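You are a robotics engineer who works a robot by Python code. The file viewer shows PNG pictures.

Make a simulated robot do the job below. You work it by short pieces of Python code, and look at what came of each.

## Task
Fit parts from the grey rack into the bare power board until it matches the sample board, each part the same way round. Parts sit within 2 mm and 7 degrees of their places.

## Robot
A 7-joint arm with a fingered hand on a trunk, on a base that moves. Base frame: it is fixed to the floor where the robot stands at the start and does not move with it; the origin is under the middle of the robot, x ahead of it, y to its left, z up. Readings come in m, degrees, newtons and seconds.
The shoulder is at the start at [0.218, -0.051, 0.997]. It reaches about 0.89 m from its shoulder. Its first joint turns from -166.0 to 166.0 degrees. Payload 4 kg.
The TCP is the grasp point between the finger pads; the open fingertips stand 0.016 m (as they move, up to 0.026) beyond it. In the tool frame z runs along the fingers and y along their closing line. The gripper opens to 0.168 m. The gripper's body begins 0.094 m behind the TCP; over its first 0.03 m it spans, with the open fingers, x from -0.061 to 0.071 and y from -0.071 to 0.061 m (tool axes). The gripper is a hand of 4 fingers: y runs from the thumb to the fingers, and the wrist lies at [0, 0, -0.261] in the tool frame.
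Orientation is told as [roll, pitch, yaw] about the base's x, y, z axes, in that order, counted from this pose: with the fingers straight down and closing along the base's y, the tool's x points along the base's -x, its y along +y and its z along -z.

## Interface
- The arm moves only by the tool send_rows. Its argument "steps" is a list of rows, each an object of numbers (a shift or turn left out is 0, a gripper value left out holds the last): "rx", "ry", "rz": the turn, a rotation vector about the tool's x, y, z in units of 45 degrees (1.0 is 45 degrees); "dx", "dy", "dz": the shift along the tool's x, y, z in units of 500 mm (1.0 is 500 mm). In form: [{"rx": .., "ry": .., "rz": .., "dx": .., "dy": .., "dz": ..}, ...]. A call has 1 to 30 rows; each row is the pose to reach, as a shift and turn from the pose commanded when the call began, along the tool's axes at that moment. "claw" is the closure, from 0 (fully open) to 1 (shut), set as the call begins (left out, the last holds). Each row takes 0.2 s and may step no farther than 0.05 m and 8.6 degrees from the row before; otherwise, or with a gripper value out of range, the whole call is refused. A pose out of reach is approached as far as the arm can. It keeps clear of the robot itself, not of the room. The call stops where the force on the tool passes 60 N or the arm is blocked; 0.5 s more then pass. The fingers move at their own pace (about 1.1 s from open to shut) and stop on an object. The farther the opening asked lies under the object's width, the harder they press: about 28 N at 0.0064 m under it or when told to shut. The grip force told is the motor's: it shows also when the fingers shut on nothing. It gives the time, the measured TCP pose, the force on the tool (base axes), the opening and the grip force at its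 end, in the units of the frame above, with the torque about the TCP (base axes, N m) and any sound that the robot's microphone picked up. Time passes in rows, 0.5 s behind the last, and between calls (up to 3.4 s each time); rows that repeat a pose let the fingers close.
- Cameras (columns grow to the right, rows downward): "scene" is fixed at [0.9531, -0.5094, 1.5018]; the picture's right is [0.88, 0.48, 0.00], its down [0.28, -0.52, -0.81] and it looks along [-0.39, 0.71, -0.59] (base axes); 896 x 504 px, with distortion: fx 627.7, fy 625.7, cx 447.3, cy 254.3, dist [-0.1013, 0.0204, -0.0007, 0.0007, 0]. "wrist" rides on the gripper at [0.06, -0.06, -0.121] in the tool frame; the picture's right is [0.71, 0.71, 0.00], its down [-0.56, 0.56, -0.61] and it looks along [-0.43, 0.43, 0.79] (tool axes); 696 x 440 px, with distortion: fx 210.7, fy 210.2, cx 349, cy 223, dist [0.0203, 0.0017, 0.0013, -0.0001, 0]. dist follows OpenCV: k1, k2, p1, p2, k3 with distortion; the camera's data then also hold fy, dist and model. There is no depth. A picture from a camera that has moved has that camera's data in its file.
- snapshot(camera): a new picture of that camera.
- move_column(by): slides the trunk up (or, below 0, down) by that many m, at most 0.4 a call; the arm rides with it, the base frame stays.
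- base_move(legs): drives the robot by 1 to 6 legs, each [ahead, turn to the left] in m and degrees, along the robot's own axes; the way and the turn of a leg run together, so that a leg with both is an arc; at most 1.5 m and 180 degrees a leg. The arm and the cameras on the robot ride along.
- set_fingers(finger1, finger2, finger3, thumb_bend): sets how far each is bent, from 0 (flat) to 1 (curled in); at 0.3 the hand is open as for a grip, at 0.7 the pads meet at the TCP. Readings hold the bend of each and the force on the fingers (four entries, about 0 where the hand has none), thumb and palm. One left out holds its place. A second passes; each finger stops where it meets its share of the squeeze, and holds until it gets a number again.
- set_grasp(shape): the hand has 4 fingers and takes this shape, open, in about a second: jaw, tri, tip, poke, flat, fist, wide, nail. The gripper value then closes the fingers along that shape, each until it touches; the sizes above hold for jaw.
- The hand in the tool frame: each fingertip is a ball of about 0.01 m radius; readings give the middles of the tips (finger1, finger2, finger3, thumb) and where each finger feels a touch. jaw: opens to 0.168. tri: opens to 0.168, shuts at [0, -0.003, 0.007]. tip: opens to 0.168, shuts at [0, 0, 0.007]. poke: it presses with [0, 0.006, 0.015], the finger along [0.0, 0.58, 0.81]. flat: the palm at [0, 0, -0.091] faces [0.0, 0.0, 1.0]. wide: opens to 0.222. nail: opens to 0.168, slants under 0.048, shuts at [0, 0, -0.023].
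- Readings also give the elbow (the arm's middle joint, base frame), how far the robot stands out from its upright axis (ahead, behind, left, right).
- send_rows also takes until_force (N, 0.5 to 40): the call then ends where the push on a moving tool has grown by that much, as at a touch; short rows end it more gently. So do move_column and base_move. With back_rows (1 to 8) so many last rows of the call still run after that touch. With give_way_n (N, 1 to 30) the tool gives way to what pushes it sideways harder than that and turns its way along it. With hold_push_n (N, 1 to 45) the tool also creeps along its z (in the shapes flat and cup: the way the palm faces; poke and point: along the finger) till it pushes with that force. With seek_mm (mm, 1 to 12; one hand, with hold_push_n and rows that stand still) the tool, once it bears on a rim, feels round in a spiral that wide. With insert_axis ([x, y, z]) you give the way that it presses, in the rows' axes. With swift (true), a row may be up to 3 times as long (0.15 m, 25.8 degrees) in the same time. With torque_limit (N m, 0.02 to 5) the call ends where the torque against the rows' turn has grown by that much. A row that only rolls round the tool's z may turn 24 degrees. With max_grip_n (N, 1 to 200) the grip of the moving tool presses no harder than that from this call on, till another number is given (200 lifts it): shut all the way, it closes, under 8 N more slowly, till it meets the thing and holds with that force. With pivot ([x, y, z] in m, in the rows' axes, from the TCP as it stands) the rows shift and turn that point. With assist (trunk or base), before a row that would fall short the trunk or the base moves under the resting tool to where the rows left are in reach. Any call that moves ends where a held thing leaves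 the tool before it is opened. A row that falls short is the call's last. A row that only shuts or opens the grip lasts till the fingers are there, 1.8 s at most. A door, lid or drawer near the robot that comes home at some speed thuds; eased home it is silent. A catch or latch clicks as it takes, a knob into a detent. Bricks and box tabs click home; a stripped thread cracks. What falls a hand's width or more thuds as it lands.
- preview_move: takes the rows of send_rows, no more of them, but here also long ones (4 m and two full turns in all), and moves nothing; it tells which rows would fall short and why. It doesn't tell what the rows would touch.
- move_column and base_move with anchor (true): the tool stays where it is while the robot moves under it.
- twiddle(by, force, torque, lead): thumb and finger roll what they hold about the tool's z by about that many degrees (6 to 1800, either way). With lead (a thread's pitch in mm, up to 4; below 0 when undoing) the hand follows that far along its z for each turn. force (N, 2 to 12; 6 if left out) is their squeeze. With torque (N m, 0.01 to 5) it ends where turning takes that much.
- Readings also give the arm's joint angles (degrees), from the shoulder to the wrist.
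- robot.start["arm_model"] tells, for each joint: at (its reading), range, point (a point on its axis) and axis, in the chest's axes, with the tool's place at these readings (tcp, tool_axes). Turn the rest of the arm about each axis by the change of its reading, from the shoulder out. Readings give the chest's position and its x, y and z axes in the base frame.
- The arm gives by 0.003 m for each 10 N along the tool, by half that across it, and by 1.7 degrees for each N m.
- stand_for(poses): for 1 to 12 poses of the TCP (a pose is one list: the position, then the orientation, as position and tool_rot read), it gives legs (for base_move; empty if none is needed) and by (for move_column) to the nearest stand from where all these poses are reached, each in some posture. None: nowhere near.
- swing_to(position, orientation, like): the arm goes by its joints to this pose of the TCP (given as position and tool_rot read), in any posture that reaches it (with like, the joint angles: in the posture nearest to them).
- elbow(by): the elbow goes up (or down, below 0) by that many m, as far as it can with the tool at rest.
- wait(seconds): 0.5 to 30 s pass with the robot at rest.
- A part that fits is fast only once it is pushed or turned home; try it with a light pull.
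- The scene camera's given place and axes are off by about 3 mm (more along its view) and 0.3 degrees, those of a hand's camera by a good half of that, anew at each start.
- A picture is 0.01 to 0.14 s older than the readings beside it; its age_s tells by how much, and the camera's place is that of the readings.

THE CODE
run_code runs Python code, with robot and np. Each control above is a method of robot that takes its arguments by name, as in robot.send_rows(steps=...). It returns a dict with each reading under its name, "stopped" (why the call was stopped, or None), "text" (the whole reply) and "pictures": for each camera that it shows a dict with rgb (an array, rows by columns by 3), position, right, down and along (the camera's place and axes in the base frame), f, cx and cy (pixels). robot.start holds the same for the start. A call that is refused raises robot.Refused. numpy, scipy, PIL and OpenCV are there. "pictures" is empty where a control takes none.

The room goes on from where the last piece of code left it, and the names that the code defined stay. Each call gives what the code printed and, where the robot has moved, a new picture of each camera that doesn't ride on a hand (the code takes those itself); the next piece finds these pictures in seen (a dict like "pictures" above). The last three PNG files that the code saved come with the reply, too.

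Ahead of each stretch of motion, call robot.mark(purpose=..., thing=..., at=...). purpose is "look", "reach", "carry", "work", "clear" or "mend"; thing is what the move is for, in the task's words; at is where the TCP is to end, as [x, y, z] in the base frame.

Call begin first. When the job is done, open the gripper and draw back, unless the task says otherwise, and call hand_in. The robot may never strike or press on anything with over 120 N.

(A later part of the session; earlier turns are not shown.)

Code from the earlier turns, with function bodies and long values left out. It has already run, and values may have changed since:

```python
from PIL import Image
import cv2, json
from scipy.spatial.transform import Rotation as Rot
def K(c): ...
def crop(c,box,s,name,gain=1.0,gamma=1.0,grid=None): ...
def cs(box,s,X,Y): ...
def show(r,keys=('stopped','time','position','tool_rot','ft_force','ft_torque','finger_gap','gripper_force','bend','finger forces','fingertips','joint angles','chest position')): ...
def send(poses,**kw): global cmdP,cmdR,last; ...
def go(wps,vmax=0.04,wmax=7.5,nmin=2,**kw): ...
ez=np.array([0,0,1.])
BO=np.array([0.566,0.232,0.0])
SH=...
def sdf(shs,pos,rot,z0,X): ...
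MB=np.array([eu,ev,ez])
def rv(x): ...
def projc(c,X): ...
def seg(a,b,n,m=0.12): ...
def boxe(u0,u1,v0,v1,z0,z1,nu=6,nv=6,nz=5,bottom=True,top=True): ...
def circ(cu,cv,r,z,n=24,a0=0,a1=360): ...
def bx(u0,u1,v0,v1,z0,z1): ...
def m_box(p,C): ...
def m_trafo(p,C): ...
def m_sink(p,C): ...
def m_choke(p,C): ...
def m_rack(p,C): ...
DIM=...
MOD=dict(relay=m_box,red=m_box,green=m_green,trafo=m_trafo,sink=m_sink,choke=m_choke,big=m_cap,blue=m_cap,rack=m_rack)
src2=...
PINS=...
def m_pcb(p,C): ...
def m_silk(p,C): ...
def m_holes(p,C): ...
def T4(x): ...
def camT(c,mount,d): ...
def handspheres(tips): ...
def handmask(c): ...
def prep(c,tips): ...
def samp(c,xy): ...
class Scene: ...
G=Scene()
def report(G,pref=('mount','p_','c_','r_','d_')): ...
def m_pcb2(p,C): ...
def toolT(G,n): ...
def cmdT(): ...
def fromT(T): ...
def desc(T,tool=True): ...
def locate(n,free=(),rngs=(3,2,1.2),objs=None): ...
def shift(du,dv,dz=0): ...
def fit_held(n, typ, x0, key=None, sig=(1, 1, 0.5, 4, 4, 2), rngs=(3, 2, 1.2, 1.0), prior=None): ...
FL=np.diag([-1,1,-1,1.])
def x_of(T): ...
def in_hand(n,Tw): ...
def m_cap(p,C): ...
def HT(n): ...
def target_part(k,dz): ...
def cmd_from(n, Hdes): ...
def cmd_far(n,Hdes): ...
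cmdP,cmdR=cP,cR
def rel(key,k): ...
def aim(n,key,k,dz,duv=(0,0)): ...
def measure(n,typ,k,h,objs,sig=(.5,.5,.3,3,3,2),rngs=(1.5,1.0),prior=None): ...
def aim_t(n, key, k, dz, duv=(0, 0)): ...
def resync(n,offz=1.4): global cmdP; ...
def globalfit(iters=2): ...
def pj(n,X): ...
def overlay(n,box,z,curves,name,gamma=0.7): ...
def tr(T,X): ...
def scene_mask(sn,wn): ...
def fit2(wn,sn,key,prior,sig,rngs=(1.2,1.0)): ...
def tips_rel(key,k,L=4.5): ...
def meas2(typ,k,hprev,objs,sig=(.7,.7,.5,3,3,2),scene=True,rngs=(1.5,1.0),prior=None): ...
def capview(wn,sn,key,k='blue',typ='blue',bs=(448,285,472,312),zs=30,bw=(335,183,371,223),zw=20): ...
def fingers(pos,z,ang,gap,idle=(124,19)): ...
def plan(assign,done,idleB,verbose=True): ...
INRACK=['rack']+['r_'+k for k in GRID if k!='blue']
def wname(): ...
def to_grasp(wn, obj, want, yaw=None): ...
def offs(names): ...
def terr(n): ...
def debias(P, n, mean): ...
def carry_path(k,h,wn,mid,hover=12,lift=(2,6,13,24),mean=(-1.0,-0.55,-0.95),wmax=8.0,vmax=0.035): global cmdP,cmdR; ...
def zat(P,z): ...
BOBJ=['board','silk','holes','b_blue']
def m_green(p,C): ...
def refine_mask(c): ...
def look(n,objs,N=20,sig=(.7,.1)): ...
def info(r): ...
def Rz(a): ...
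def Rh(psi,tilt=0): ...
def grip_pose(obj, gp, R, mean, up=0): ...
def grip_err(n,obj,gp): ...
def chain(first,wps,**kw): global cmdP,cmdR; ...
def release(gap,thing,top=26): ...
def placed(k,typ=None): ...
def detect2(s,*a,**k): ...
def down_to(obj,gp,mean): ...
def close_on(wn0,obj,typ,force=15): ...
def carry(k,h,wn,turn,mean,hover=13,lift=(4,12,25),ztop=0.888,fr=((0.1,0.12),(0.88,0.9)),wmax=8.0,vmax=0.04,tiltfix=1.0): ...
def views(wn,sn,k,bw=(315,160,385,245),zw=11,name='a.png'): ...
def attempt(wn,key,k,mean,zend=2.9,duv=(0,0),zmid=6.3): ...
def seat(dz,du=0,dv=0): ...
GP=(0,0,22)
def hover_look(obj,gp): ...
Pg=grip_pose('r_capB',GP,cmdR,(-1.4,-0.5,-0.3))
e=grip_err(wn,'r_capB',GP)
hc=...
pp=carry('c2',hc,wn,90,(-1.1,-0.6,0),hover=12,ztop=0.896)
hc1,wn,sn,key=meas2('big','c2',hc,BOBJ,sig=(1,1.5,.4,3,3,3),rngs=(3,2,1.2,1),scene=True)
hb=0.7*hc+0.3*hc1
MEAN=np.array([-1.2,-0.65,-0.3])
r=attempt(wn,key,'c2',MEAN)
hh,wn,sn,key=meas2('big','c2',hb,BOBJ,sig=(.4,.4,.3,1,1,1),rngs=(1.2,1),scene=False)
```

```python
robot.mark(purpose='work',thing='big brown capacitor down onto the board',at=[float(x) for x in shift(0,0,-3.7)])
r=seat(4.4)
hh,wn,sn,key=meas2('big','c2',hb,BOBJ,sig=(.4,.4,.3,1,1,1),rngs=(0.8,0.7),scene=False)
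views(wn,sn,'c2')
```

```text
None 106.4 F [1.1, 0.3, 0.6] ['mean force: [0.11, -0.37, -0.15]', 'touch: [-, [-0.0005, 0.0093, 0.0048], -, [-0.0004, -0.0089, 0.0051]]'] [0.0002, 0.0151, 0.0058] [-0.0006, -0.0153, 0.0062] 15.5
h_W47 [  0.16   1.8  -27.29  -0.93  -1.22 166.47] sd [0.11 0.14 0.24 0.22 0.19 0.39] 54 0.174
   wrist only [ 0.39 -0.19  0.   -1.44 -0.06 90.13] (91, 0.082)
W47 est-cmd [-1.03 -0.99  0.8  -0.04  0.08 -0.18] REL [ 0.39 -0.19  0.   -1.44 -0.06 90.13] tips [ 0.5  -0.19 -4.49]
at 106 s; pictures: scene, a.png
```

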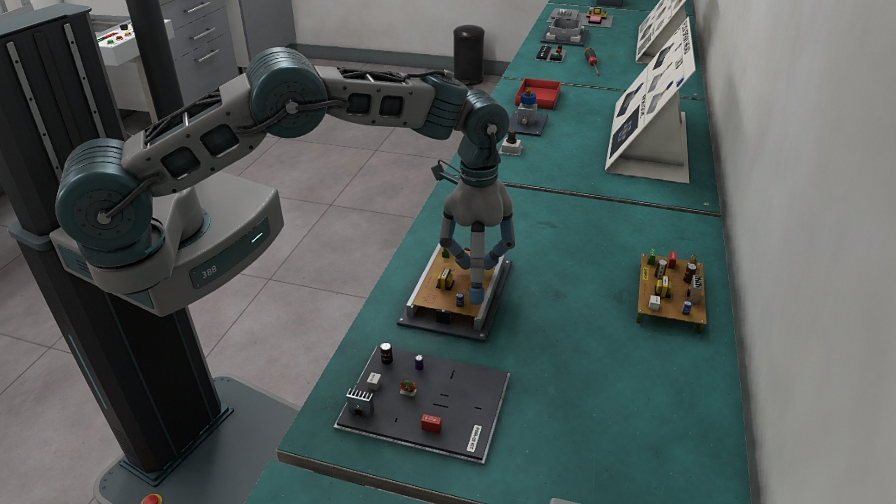

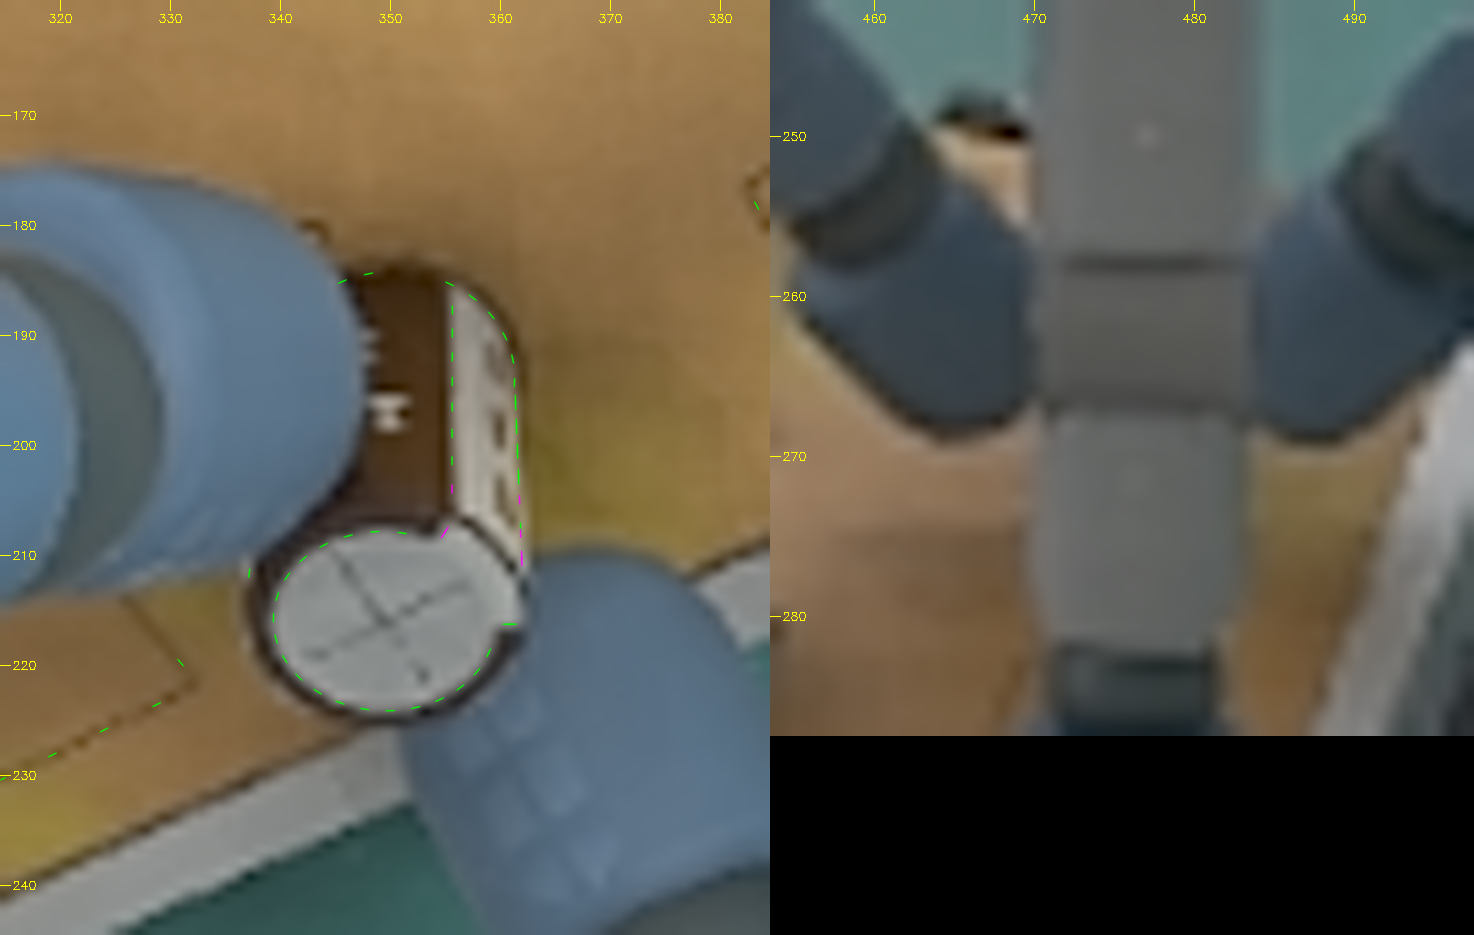

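```python
def tsil(R,r,zc,phis,C):
    a=np.radians(phis);c=np.c_[0*a,R*np.sin(a),zc+R*np.cos(a)];t=np.c_[0*a,np.cos(a),-np.sin(a)]
    d=c-C;d/=np.linalg.norm(d,axis=1,keepdims=True);n=np.cross(d,t);n/=np.linalg.norm(n,axis=1,keepdims=True)+1e-9
    return [np.c_[c+s*r*n,t] for s in(1,-1)]
def m_choke(p,C):
    a=(-p['hu'],p['hu'],-p['hv'],p['hv'],0,p['bh'])
    e=boxe(*a,nu=10,nv=14,nz=0)+tsil(p['R'],p['rc'],p['zc'],np.linspace(-18,18,6),C)
    for s in(1,-1): e+=tsil(p['R'],p['rw'],p['zc'],s*np.linspace(48,132,12),C)
    sol=[bx(*a)]
    for ph in range(0,360,15):
        rr=(p['rw'] if 35<ph%180<145 else p['rc'])*0.66;v,z=p['R']*np.sin(np.radians(ph)),p['zc']+p['R']*np.cos(np.radians(ph));sol.append(('c',0,v,rr*1.1,z-rr*.9,z+rr*.9))
    return e,sol
MOD['choke']=m_choke;d=G.dims('choke');d.update(R=7.4,rc=3.1,rw=4.4,zc=13.8);DIM['choke']=d;G.add('d_choke',list(d.values()),1.5)
CN=[n for n,(c,o) in G.cams.items() if any(G.objs[x][0]=='choke' for x in o)]
for rng in(2,1.3,1.0):
    G.detect(rng,names=CN);G.solve(['d_choke','r_choke','s_choke'],iters=2,k=2)
report(G,('d_choke','r_choke','s_choke'))
ims=[]
for n,o in(('W2','s_choke'),('W5','r_choke'),('W35','r_choke'),('W36','r_choke'),('W3','s_choke'),('W7','r_choke')):
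    uv=pj(n,tr(G.pose(o),[(0,0,10)]))[0].astype(int);ims.append(G.draw(n,(int(uv[0]-28),int(uv[1]-28),int(uv[0]+28),int(uv[1]+28)),8,None))
Image.fromarray(np.vstack([np.hstack(ims[:3]),np.hstack(ims[3:])])).save('a.png')
```

```text
d_choke {'hu': 6.9, 'hv': 11.03, 'bh': 2.2, 'R': 7.33, 'rc': 3.18, 'rw': 4.23, 'zc': 13.88} 
r_choke [-25.87   0.06   0.     0.     0.    89.65] 
s_choke [35.1  64.17  0.    0.    0.    0.17]
at 106 s; pictures: a.png
```

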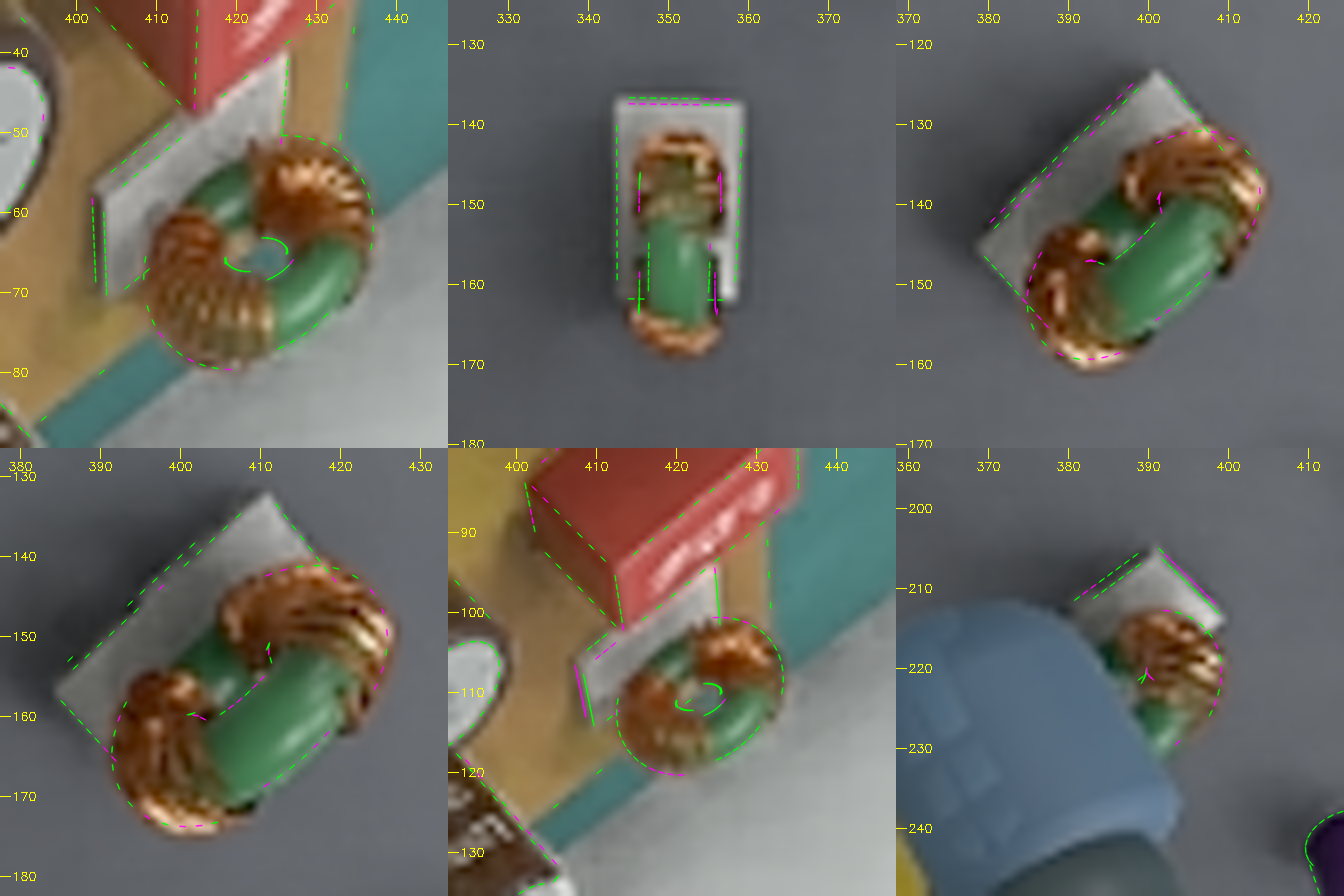

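```python
def triB(obs,frame):
    A=np.zeros((3,3));b=np.zeros(3)
    for n,uv in obs:
        c=G.cams[n][0];T=np.linalg.inv(frame)@G.cam(n);nn=cv2.undistortPoints(np.array(uv,float).reshape(1,1,2),K(c),np.array(c['dist'],float)).ravel()
        d=T[:3,:3]@np.r_[nn,1];d/=np.linalg.norm(d);M=np.eye(3)-np.outer(d,d);A+=M;b+=M@T[:3,3]
    P=np.linalg.solve(A,b);return P,[(pj(n,tr(frame,[P]))[0]-uv).round(1) for n,uv in obs]
Fb=G.pose('board');s45=lambda x,y:cs((230,20),4,x,y);s0=lambda x,y:cs((385,235),9,x,y);s4=lambda x,y:np.array([x/2-.25,y/2-.25])
print('stop screw',triB([('W45',s45(731,369)),('W4',s4(905,167)),('S0',s0(771,125))],Fb))
print('plate screw',triB([('W45',s45(871,596)),('W4',s4(988,267)),('S0',s0(1100,241))],Fb))
print('rail corner',triB([('W45',s45(856,648)),('S0',s0(1079,169))],Fb))
def m_fix(p,C):
    e=[]
    for s in(1,-1):
        e+=[seg((s*p['uo'],-p['v'],p['z']),(s*p['uo'],p['v'],p['z']),30,.02)]
        e+=[seg((s*(p['uo']-6),t*p['v'],p['z']),(s*p['uo'],t*p['v'],p['z']),4,.2) for t in(1,-1)]
        e+=[circ(0,s*p['sv'],p['sr'],p['sz'],10)]+[circ(s*p['pu'],t*p['pv'],p['pr'],p['pz'],10) for t in(1,-1)]
    e+=[seg((-50,-85,0),(-15,-85,0),6),seg((15,-85,0),(50,-85,0),6)]
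    return e,[bx(-62,-55,-90,90,-23,1),bx(55,62,-90,90,-23,1),bx(-55,55,-84.9,84.9,-1.6,-0.1)]
MOD['fix']=m_fix;DIM['fix']=dict(uo=62.5,v=91,z=1.5,sv=88.3,sr=2.6,sz=1.5,pu=68,pv=100.5,pr=2.9,pz=-22.5);G.add('d_fix',list(DIM['fix'].values()),2.0);G.objs['fix']=('fix','board',None)
BN=[n for n in ['W4','W11','W12','W19','W30','W31','W34','W38','W39','W45','W46','S0']]
for n in BN: G.cams[n][1].append('fix')
for rng in(3,2,1.2):
    G.detect(rng,names=BN);keep=G.obs;G.obs=[o for o in keep if o['o']=='fix'];G.solve(['d_fix'],iters=2,k=3);G.obs=keep
G.detect(1.0,names=BN);globalfit(1);report(G,('d_fix','mount','p_'))
print([(o['n'],len(o['i']),round(float(np.median(np.abs(G.res(o)))),2)) for o in G.obs if o['o']=='fix'])
G.draw('W45',(230,0,480,260),4,'a.png');G.draw('W4',(220,0,510,270),4,'b.png')
```

```text
stop screw (array([-0.34, 88.59,  2.55]), [array([-0.1,  0.3]), array([-0.4, -0.5]), array([ 0.2, -0.1])])
plate screw (array([ 67.04, 101.66, -22.01]), [array([-0.4, -0. ]), array([-0.8, -0.4]), array([ 0.4, -0.3])])
rail corner (array([62.5 , 92.4 ,  1.13]), [array([0.1, 0.1]), array([-0.,  0.])])
mount [ 0.62 -0.49  1.36 -0.08 -0.21 -0.07] [0.14 0.14 1.16 0.02 0.02 0.05]
p_rack [  20.4  -243.67  812.13    0.      0.     -0.22] [0.17 0.16 1.16 0.   0.   0.05]
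p_board [  1.33   6.12 833.16   0.     0.    -0.23] [0.16 0.15 1.16 0.   0.   0.05]
p_samp [361.25  91.7  827.74   0.     0.    -0.23] [0.89 0.59 1.   0.   0.   0.09]
d_fix {'uo': 62.9, 'v': 92.01, 'z': 1.09, 'sv': 88.68, 'sr': 2.53, 'sz': 1.9, 'pu': 67.71, 'pv': 101.2, 'pr': 2.6, 'pz': -22.84} 
[('W4', 97, 0.07), ('W11', 55, 0.07), ('W12', 53, 0.06), ('S0', 137, 0.11), ('W19', 49, 0.2), ('W30', 47, 0.09), ('W31', 51, 0.08), ('W34', 59, 0.06), ('W38', 52, 0.08), ('W39', 45, 0.05), ('W45', 85, 0.08), ('W46', 82, 0.07)]
at 106 s; pictures: a.png, b.png
```

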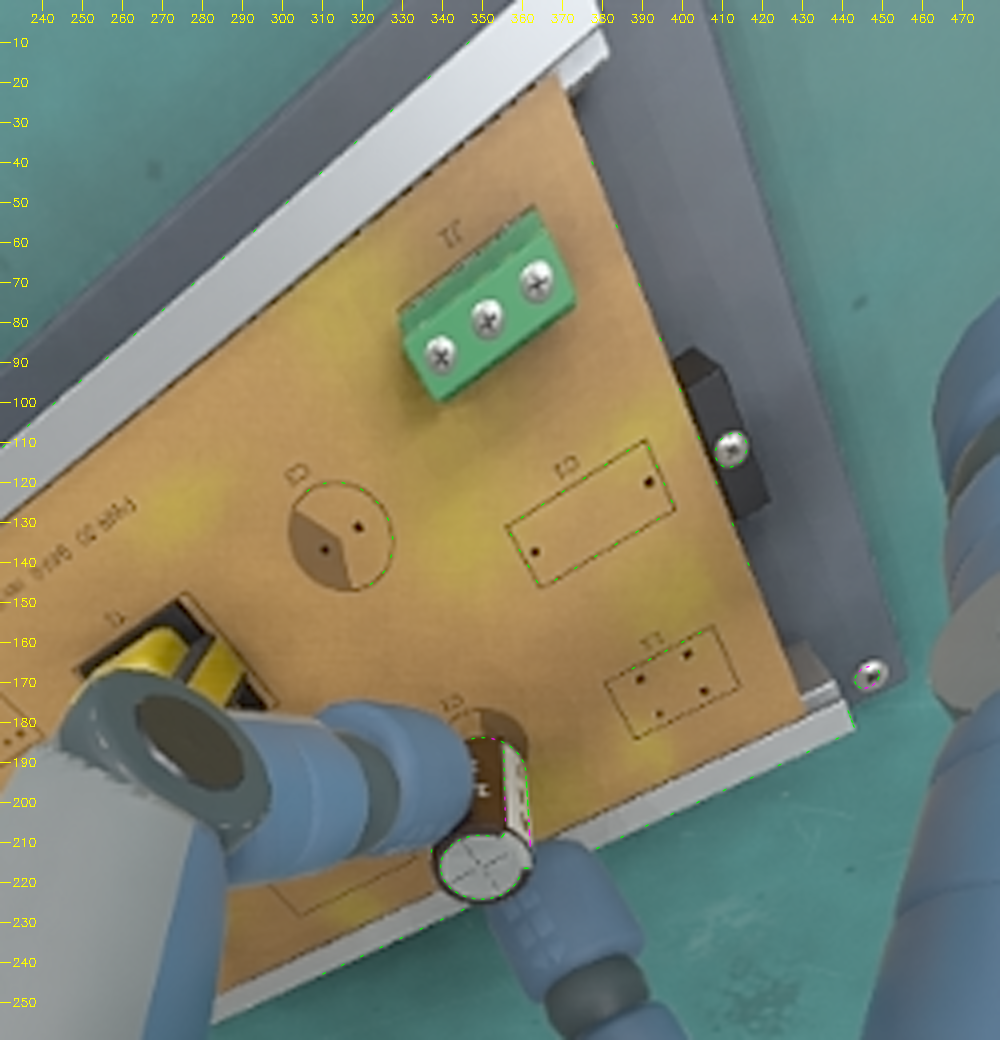

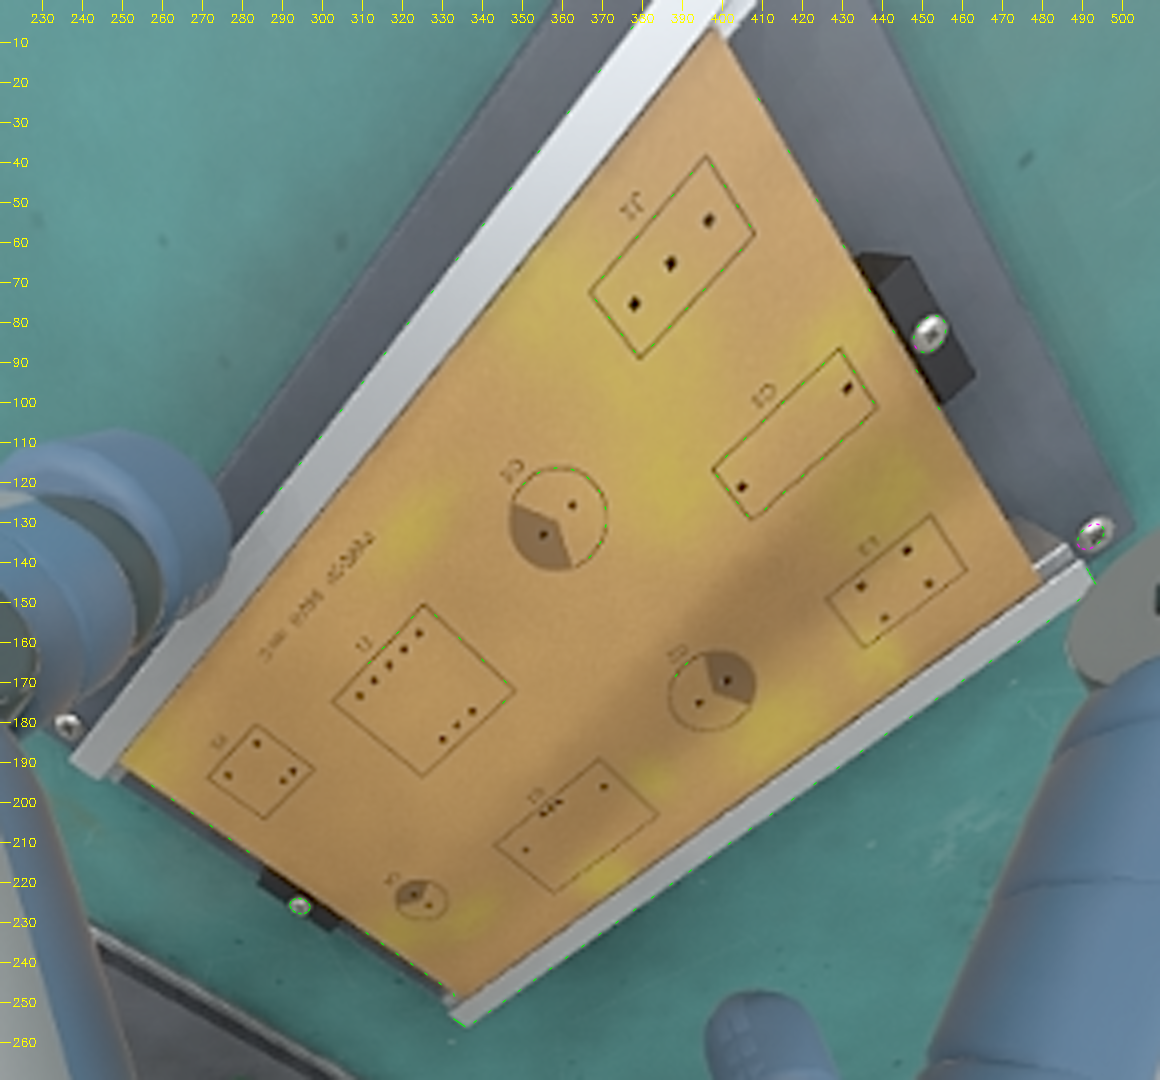

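```python
_m_fix=m_fix
MOD['fix']=lambda p,C:(_m_fix(p,C)[0],[bx(-62,-56,-90,90,-23,0),bx(56,62,-90,90,-23,0),bx(-54,54,-83,83,-4,-2)])
G.detect(1.0,names=BN);globalfit(1);BOBJ.append('fix')
r=release(0.027,'big brown capacitor',top=28);placed('c2')
GP=(0,0,13.9);Rg=Rh(-0.4,0);MEAN_R=np.array([-1.1,-0.75,0]);Ph=grip_pose('r_choke',GP,Rg,MEAN_R,up=25)
robot.mark(purpose='reach',thing='choke',at=[float(x) for x in Ph-ez*0.025])
p0=cmdP.copy()
r=go([(zat(p0+(Ph-p0)*0.45,0.893),Rh(-42,0)),(zat(p0+(Ph-p0)*0.92,0.878),Rh(-4,0)),(Ph,Rg)],vmax=0.04);show(r)
wn=hover_look('r_choke',(0,0,38.9))
G.draw(wn,(240,70,470,280),5,'a.png')
```

```text
None 108.3 F [-0.3, -0.1, 0.0] [] [0.0006, 0.0221, 0.007] [0.0, -0.0237, 0.0062] 0.0
{'stopped': None, 'time': 111.4, 'position': [0.6122, -0.0077, 0.8558], 'tool_rot': [0.0, 0.0, 12.2], 'ft_force': [-0.3, 0.2, -0.5], 'ft_torque': [0.01, -0.04, 0.0], 'finger_gap': 0.0272, 'gripper_force': 0.1, 'bend': [0.05, 0.64, 0.05, 0.63], 'finger forces': [0.0, 0.1, 0.0, 0.0, 0.0, 0.0], 'fingertips': [[0.1244, -0.0003, -0.0137], [0.0006, 0.0221, 0.007], [-0.1246, -0.0005, -0.0123], [0.0, -0.0237, 0.0062]], 'joint angles': [82.2, -101.4, 49.1, 75.4, 0.0, 55.5, -83.0], 'chest position': [0.0799, -0.0004, 1.1042]}
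W48 (345, 0.221) est-cmd [-2.09 -1.87 -0.77  0.02 -0.01  0.03] [0.98 1.12 0.77]
at 111 s; pictures: scene, a.png
```

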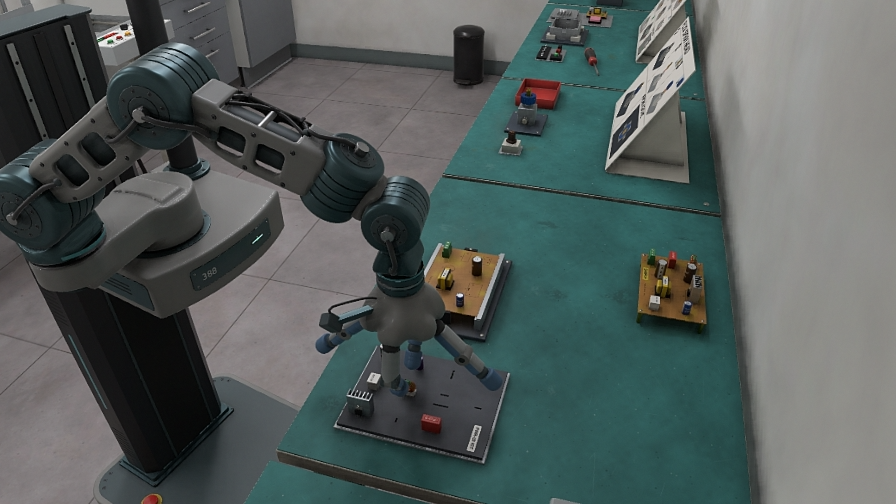

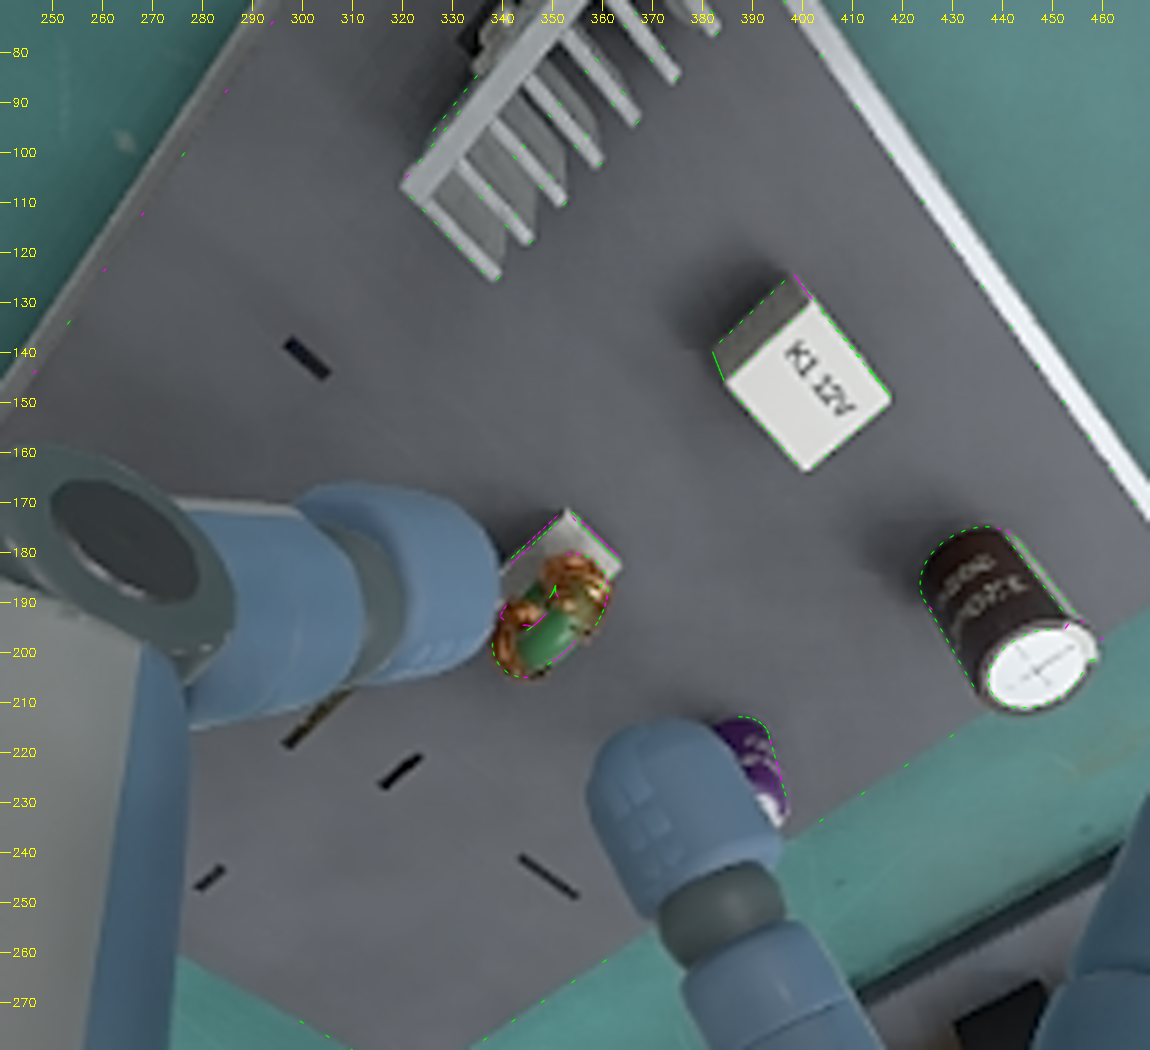

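```python
wn,e=down_to('r_choke',GP,(-1.35,-1.05,-0.2))
G.detect(1.0,names=[wn]);globalfit(1);report(G,('d_choke','r_choke'));e=grip_err(wn,'r_choke',GP);print(e)
a=G.draw(wn,(320,165,385,235),11,None)
if abs(e[0])<1.0 and abs(e[1])<1.2:
    hk0,hk,wn=close_on(wn,'r_choke','choke')
Image.fromarray(np.hstack([a,G.draw(wn,(320,165,385,235),11,None)])).save('a.png')
```

```text
None 112.8 F [-0.3, 0.4, -0.3] [] [0.0006, 0.0221, 0.007] [0.0, -0.0237, 0.0062] 0.2
W49 (337, 0.238) est-cmd [-1.01 -1.95  0.32 -0.01  0.04 -0.07] grip err [-0.35  0.9  -0.52]
d_choke {'hu': 6.91, 'hv': 11.04, 'bh': 2.2, 'R': 7.33, 'rc': 3.22, 'rw': 4.23, 'zc': 13.9} 
r_choke [-25.92   0.05   0.     0.     0.    89.64] 
[-0.34  0.93 -0.54]
before [ -0.28   1.32 -20.44   0.17   0.05  89.84]
None 114.5 F [-0.1, 1.6, -0.3] ['mean force: [-0.05, 0.49, 0.29]', 'touch: [-, [0.0002, 0.0039, 0.006], -, [-0.0002, -0.0056, 0.0051]]'] [0.0002, 0.0113, 0.0063] [0.0, -0.0132, 0.0057] 14.7
[0.15, 0.7, 0.15, 0.67] [0.1, 13.4, 0.1, 0.1, 12.7, 0.0]
W50 (229, 0.182)
h_W50 [  0.36   1.79 -20.62  -1.24  -2.63  95.34] sd [0.11 0.16 0.27 0.5  0.37 0.61] 47 0.409
in rack [ 0.85 -0.81 -0.16 -1.5  -2.68  5.53]
at 115 s; pictures: scene, a.png
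```

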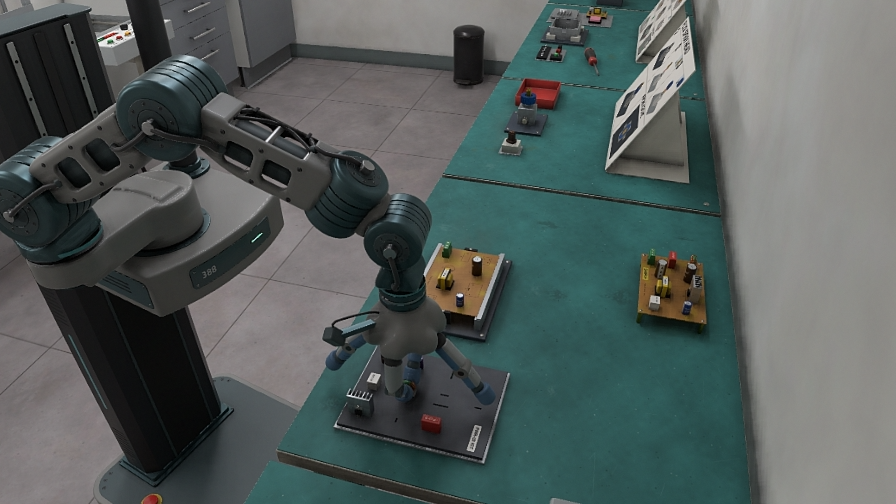

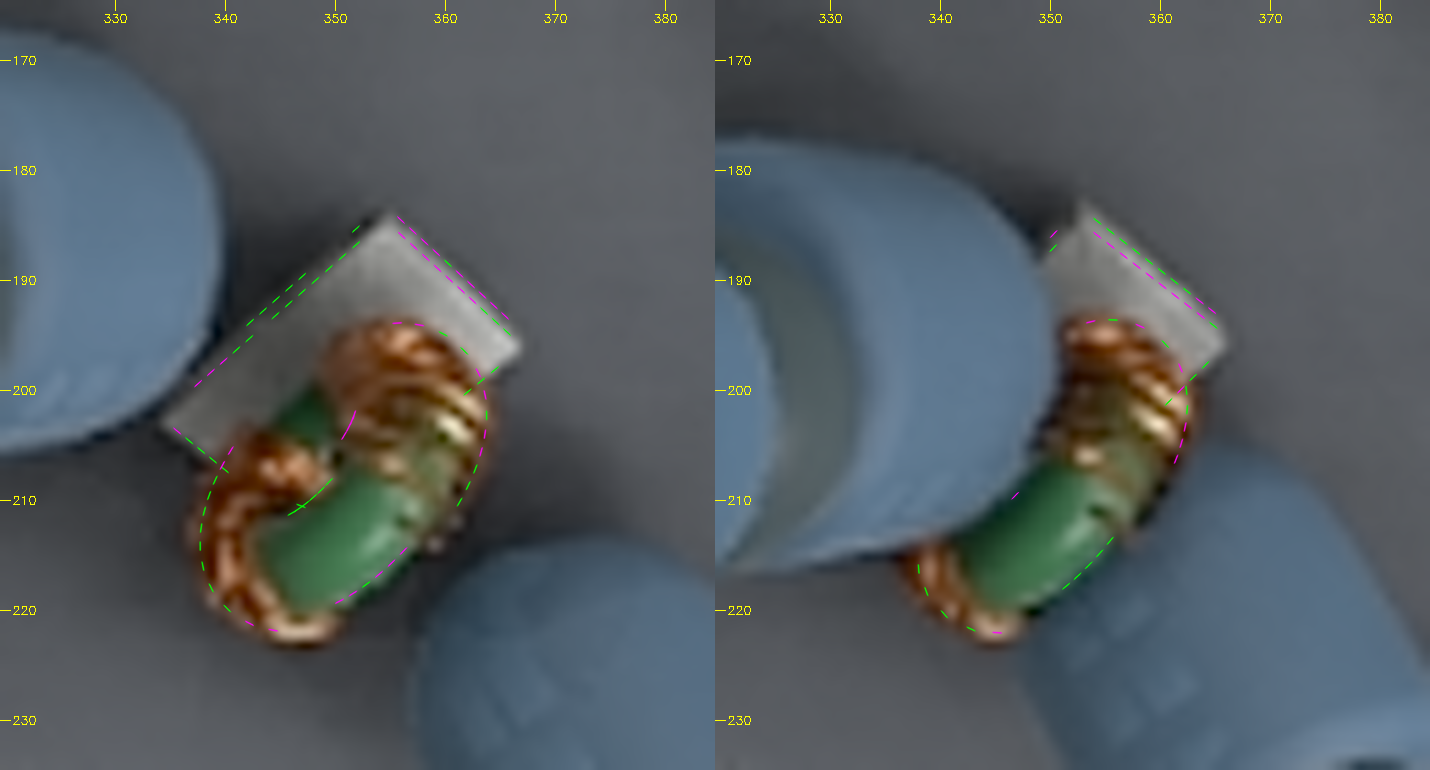

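```python
code=src2[src2.index('    def detect'):src2.index('    def res(')]
code=code.replace("                if o in c.get('skip',{})","                bias=np.zeros(len(X))\n                if o in s.ref: bias,val=s.ref[o];ok&=val;uv=uv+bias[:,None]*nr\n                if o in c.get('skip',{})")
code=code.replace("q=(uv[idx]+off[:,None]*nr[idx])[good]","q=(uv[idx]+(off-bias[idx])[:,None]*nr[idx])[good]")
import textwrap
ns={};exec(textwrap.dedent(code),globals(),ns);_detect=ns['detect'];G.ref={}
def make_ref(n,obj,rng=1.2,minw=3.0):
    keep=G.obs;G.obs=[];G.detect(rng,names=[n]);ob=[o for o in G.obs if o['o']==obj][0];G.obs=keep
    N=len(G.geo(n,obj)[0]);b=np.zeros(N);v=np.zeros(N,bool);b[ob['i']]=-G.res(ob);v[ob['i']]=ob['w']>minw;return b,v
REF=[None]
_fit_held=fit_held
def fit_held(n,typ,x0,key=None,**k):
    if REF[0] is not None: G.ref[key or 'h_'+n]=REF[0]
    return _fit_held(n,typ,x0,key=key,**k)
REF[0]=make_ref('W49','r_choke');print(REF[0][1].sum())
x1=hk0+[0,-0.9,0,0,0,0]
hk=fit_held('W50','choke',x1,sig=(1,1,.3,2,2,2),rngs=(1.5,1,0.8,0.8))
print('in rack',x_of(np.linalg.inv(G.pose('r_choke'))@G.pose('h_W50')))
a=crop(G.cams['W49'][0],(328,178,372,228),16,None,gamma=0.7,grid=5);b=G.draw('W50',(328,178,372,228),16,None)
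Image.fromarray(np.hstack([a,b])).save('a.png')
```

```text
90
h_W50 [ -0.17   1.28 -20.48   0.92  -2.54  93.29] sd [0.1  0.16 0.26 0.46 0.38 0.54] 47 0.161
in rack [ 0.34 -0.29 -0.02  0.66 -2.6   3.48]
at 115 s; pictures: a.png
```

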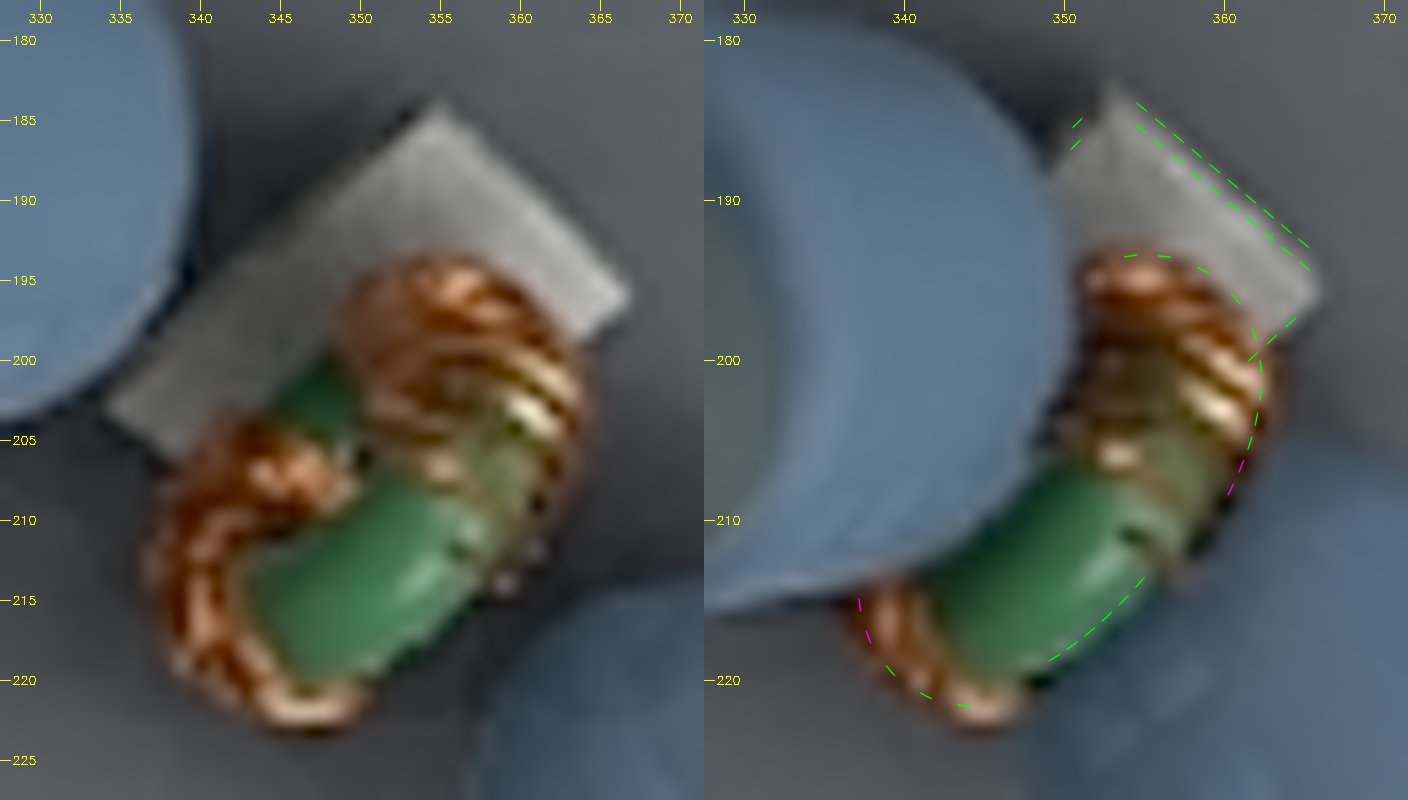

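```python
def clearance(pp,held=None,h=None,gap=0.012,idle=(98,1.5),skip=()):
    # least distance of fingers (and the held part) to the parts along the rows
    worst={}
    poses=[(cmdP,cmdR)]+list(pp)
    for (P0,Ra),(P1,Rb) in zip(poses[:-1],poses[1:]):
        for t in(0.5,1):
            R=Ra@rv(Rot.from_matrix(Ra.T@Rb).as_rotvec(degrees=True)*t);T=np.eye(4);T[:3,:3]=MB@R;T[:3,3]=MB@(P0+(P1-P0)*t-BO)*1000+[-1.1,-0.8,0];T=T@FL
            X,Rr=fingers((0,0),-6,90,gap*1000,idle)
            if held:
                Q=np.vstack([circ(0,0,13,z,12)[:,:3] for z in(0,10)]+[[[0,0,-5]]]);X=np.vstack([X,tr(T4(h),Q)]);Rr=np.r_[Rr,np.zeros(len(Q))]
            X=tr(T,X)
            for o in INRACK[1:]+[b for b in BOBJ if b.startswith('b_')]:
                if o in skip: continue
                k=o[2:];sh=SH['c1' if k in('capA','capB') else k];d=(sdf(sh,(0,0),0,0,tr(np.linalg.inv(G.pose(o)),X))-Rr).min();worst[o]=min(worst.get(o,99),round(float(d),1))
    return worst
pp=carry('choke',hk,'W50',-90,(-1.1,-0.7,0),hover=12,ztop=0.897,fr=((0.1,0.12),(0.6,0.7),(0.985,0.97)))
print(clearance(pp,True,hk))
```

```text
rest of turn [ 2.59 -0.78  3.2 ]
18 [37.57 70.66  0.87] [ -2.57  -0.86 -80.98]
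{'r_capA': 37.2, 'r_purple': 12.0, 'r_relay': 25.5, 'r_sink': 26.4, 'r_red': 34.2, 'b_blue': 18.0, 'b_green': 33.6, 'b_trafo': 24.3, 'b_c2': 7.8}
at 115 s; pictures: none, as the robot has not moved
```

```python
robot.mark(purpose='carry',thing='choke to L1 on the power board',at=[float(x) for x in pp[-1][0]-ez*0.012])
r=send(pp);info(r);print(r['bend'],r['joint angles'])
hk1,wn,sn,key=meas2('choke','choke',hk,BOBJ,sig=(.7,.7,.3,2,2,2),rngs=(1.5,1,0.8),scene=False)
views(wn,sn,'choke',bw=(325,165,380,230),zw=13);G.draw(wn,(230,20,480,280),4,'b.png')
```

```text
None 118.6 F [-1.0, -0.3, -0.4] ['touch: [-, [-0.0002, 0.0038, 0.0064], -, [-0.0003, -0.0062, 0.0048]]'] [0.0002, 0.0113, 0.0063] [-0.0001, -0.0114, 0.0055] 14.7
[0.26, 0.7, 0.25, 0.67] [37.1, -88.5, 61.0, 49.9, -3.2, 71.4, 45.4]
h_W51 [ -0.17   0.83 -20.43  -0.07  -2.21  93.54] sd [0.1  0.15 0.27 0.47 0.38 0.54] 48 0.242
   wrist only [-0.19  0.06 10.21 -0.68  0.43  0.21] (124, 0.249)
W51 est-cmd [-0.81 -0.78 -1.85 -0.11  0.29 -0.05] REL [-0.19  0.06 10.21 -0.68  0.43  0.21] tips [-0.23  0.01  5.72]
at 119 s; pictures: scene, a.png, b.png
```

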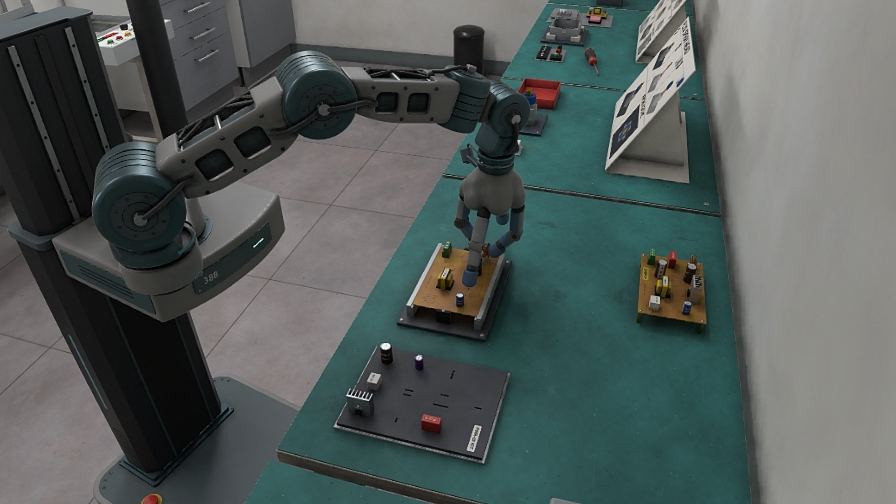

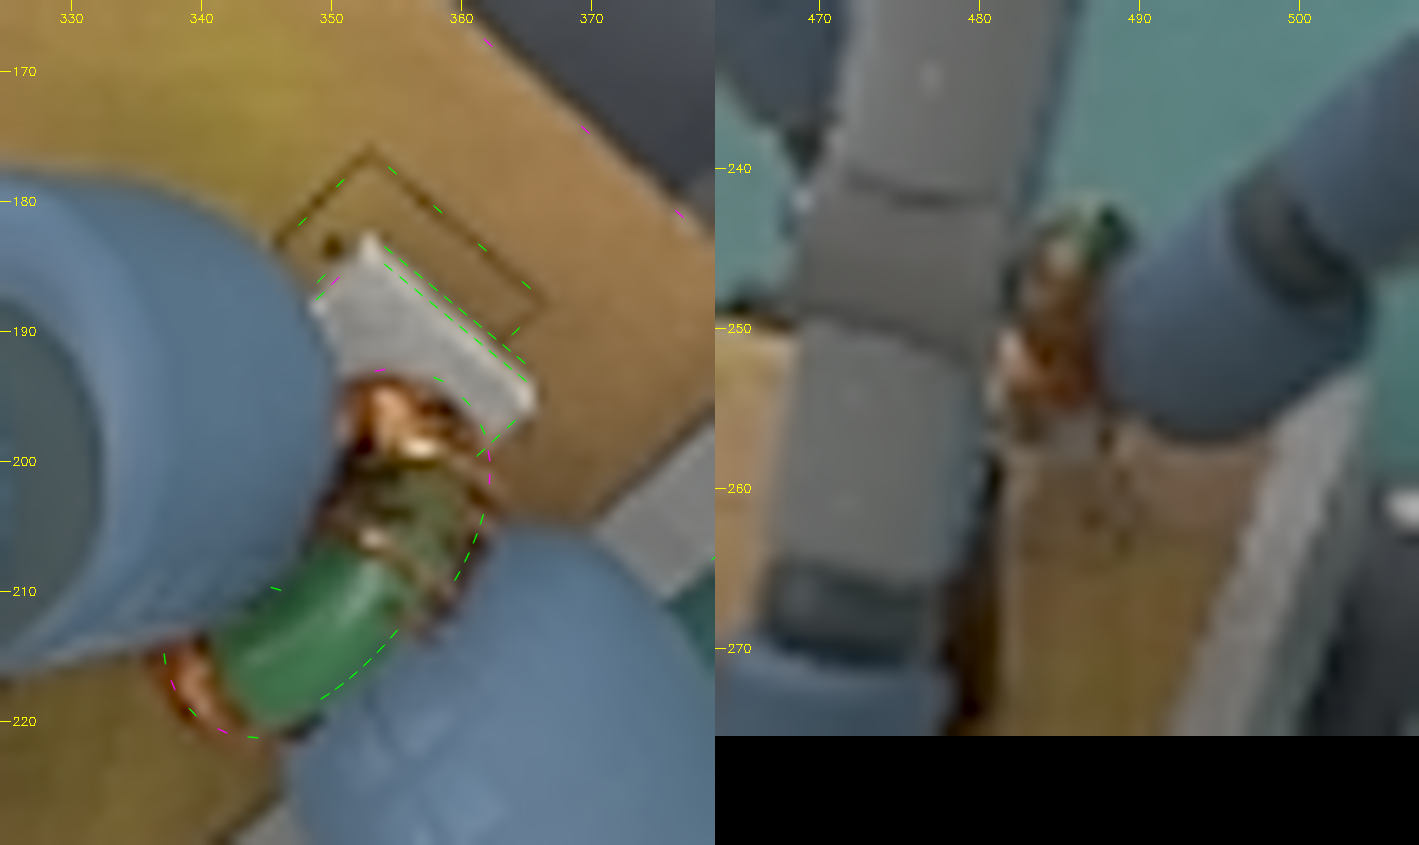

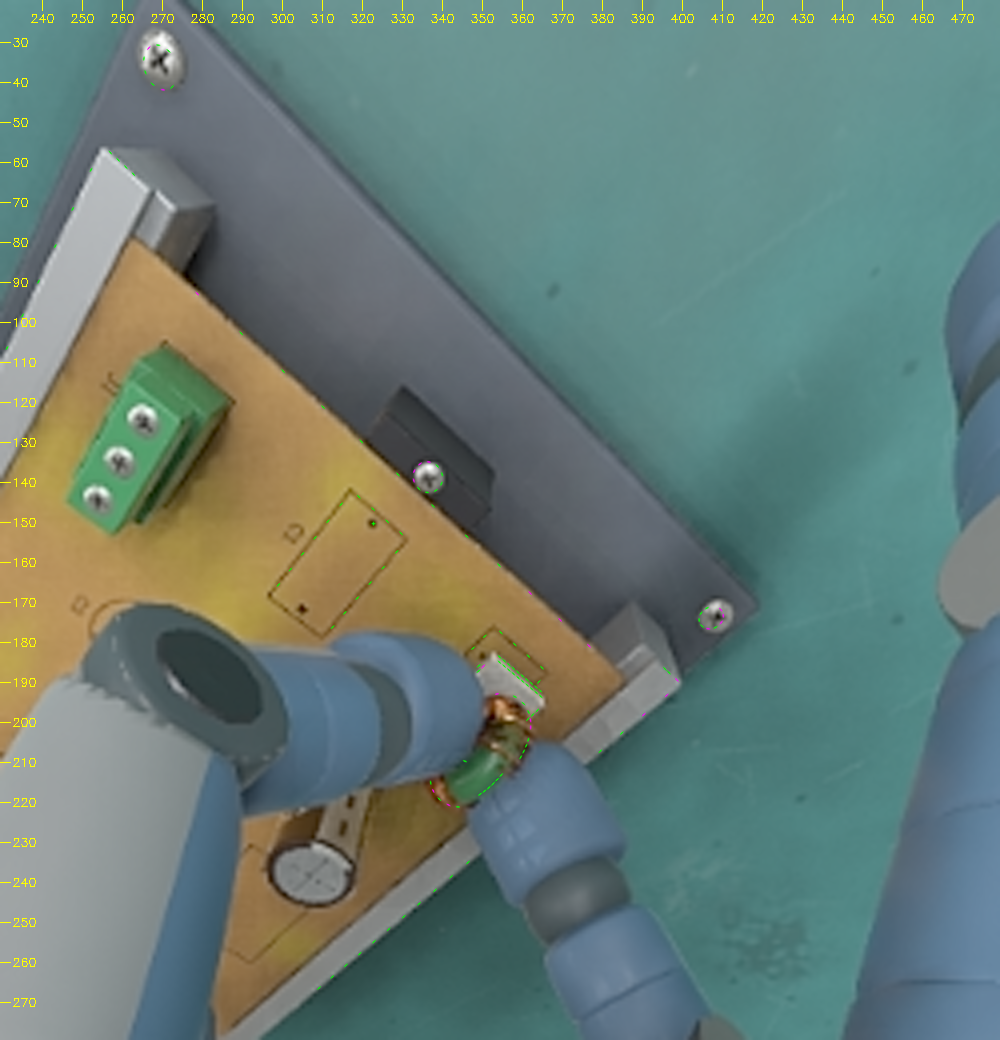

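```python
print(locate(wn,objs=['silk','holes','fix'],rngs=(1.2,1.0)),G.x['c_'+wn],terr(wn),rel(key,'choke'))
d=G.dims('choke')
def boxpts(T,hu,hv,z0,z1): return tr(T,np.vstack(boxe(-hu,hu,-hv,hv,z0,z1,nu=14,nv=22,nz=0)))
ims=[]
for n,T in ((wn,G.pose(key)),('W50',G.pose('h_W50')),('W49',G.pose('r_choke'))):
    E=np.vstack([seg((-d['hu'],-d['hv'],0),(-d['hu'],d['hv'],0),23,0),seg((-d['hu'],d['hv'],0),(d['hu'],d['hv'],0),15,0)]);F=seg((d['hu'],-d['hv'],d['bh']),(d['hu'],d['hv'],d['bh']),23,0)
    cur=[(tr(T,E),(255,0,0)),(tr(T,F),(0,0,255))]
    if n==wn: cur.append((tr(target_part('choke',0),[(a,b,0) for a,b in PINS['choke']]),(0,255,0)))
    ims.append(overlay(n,(345,174,371,204),19,cur,None))
Image.fromarray(np.hstack(ims)).save('a.png')
```

```text
(110, 0.212) [-0.25  1.32  1.26  0.18 -0.06  0.06] [-0.79 -0.71 -1.94] [-0.19  0.11 10.13 -0.74  0.46  0.21]
at 119 s; pictures: a.png
```

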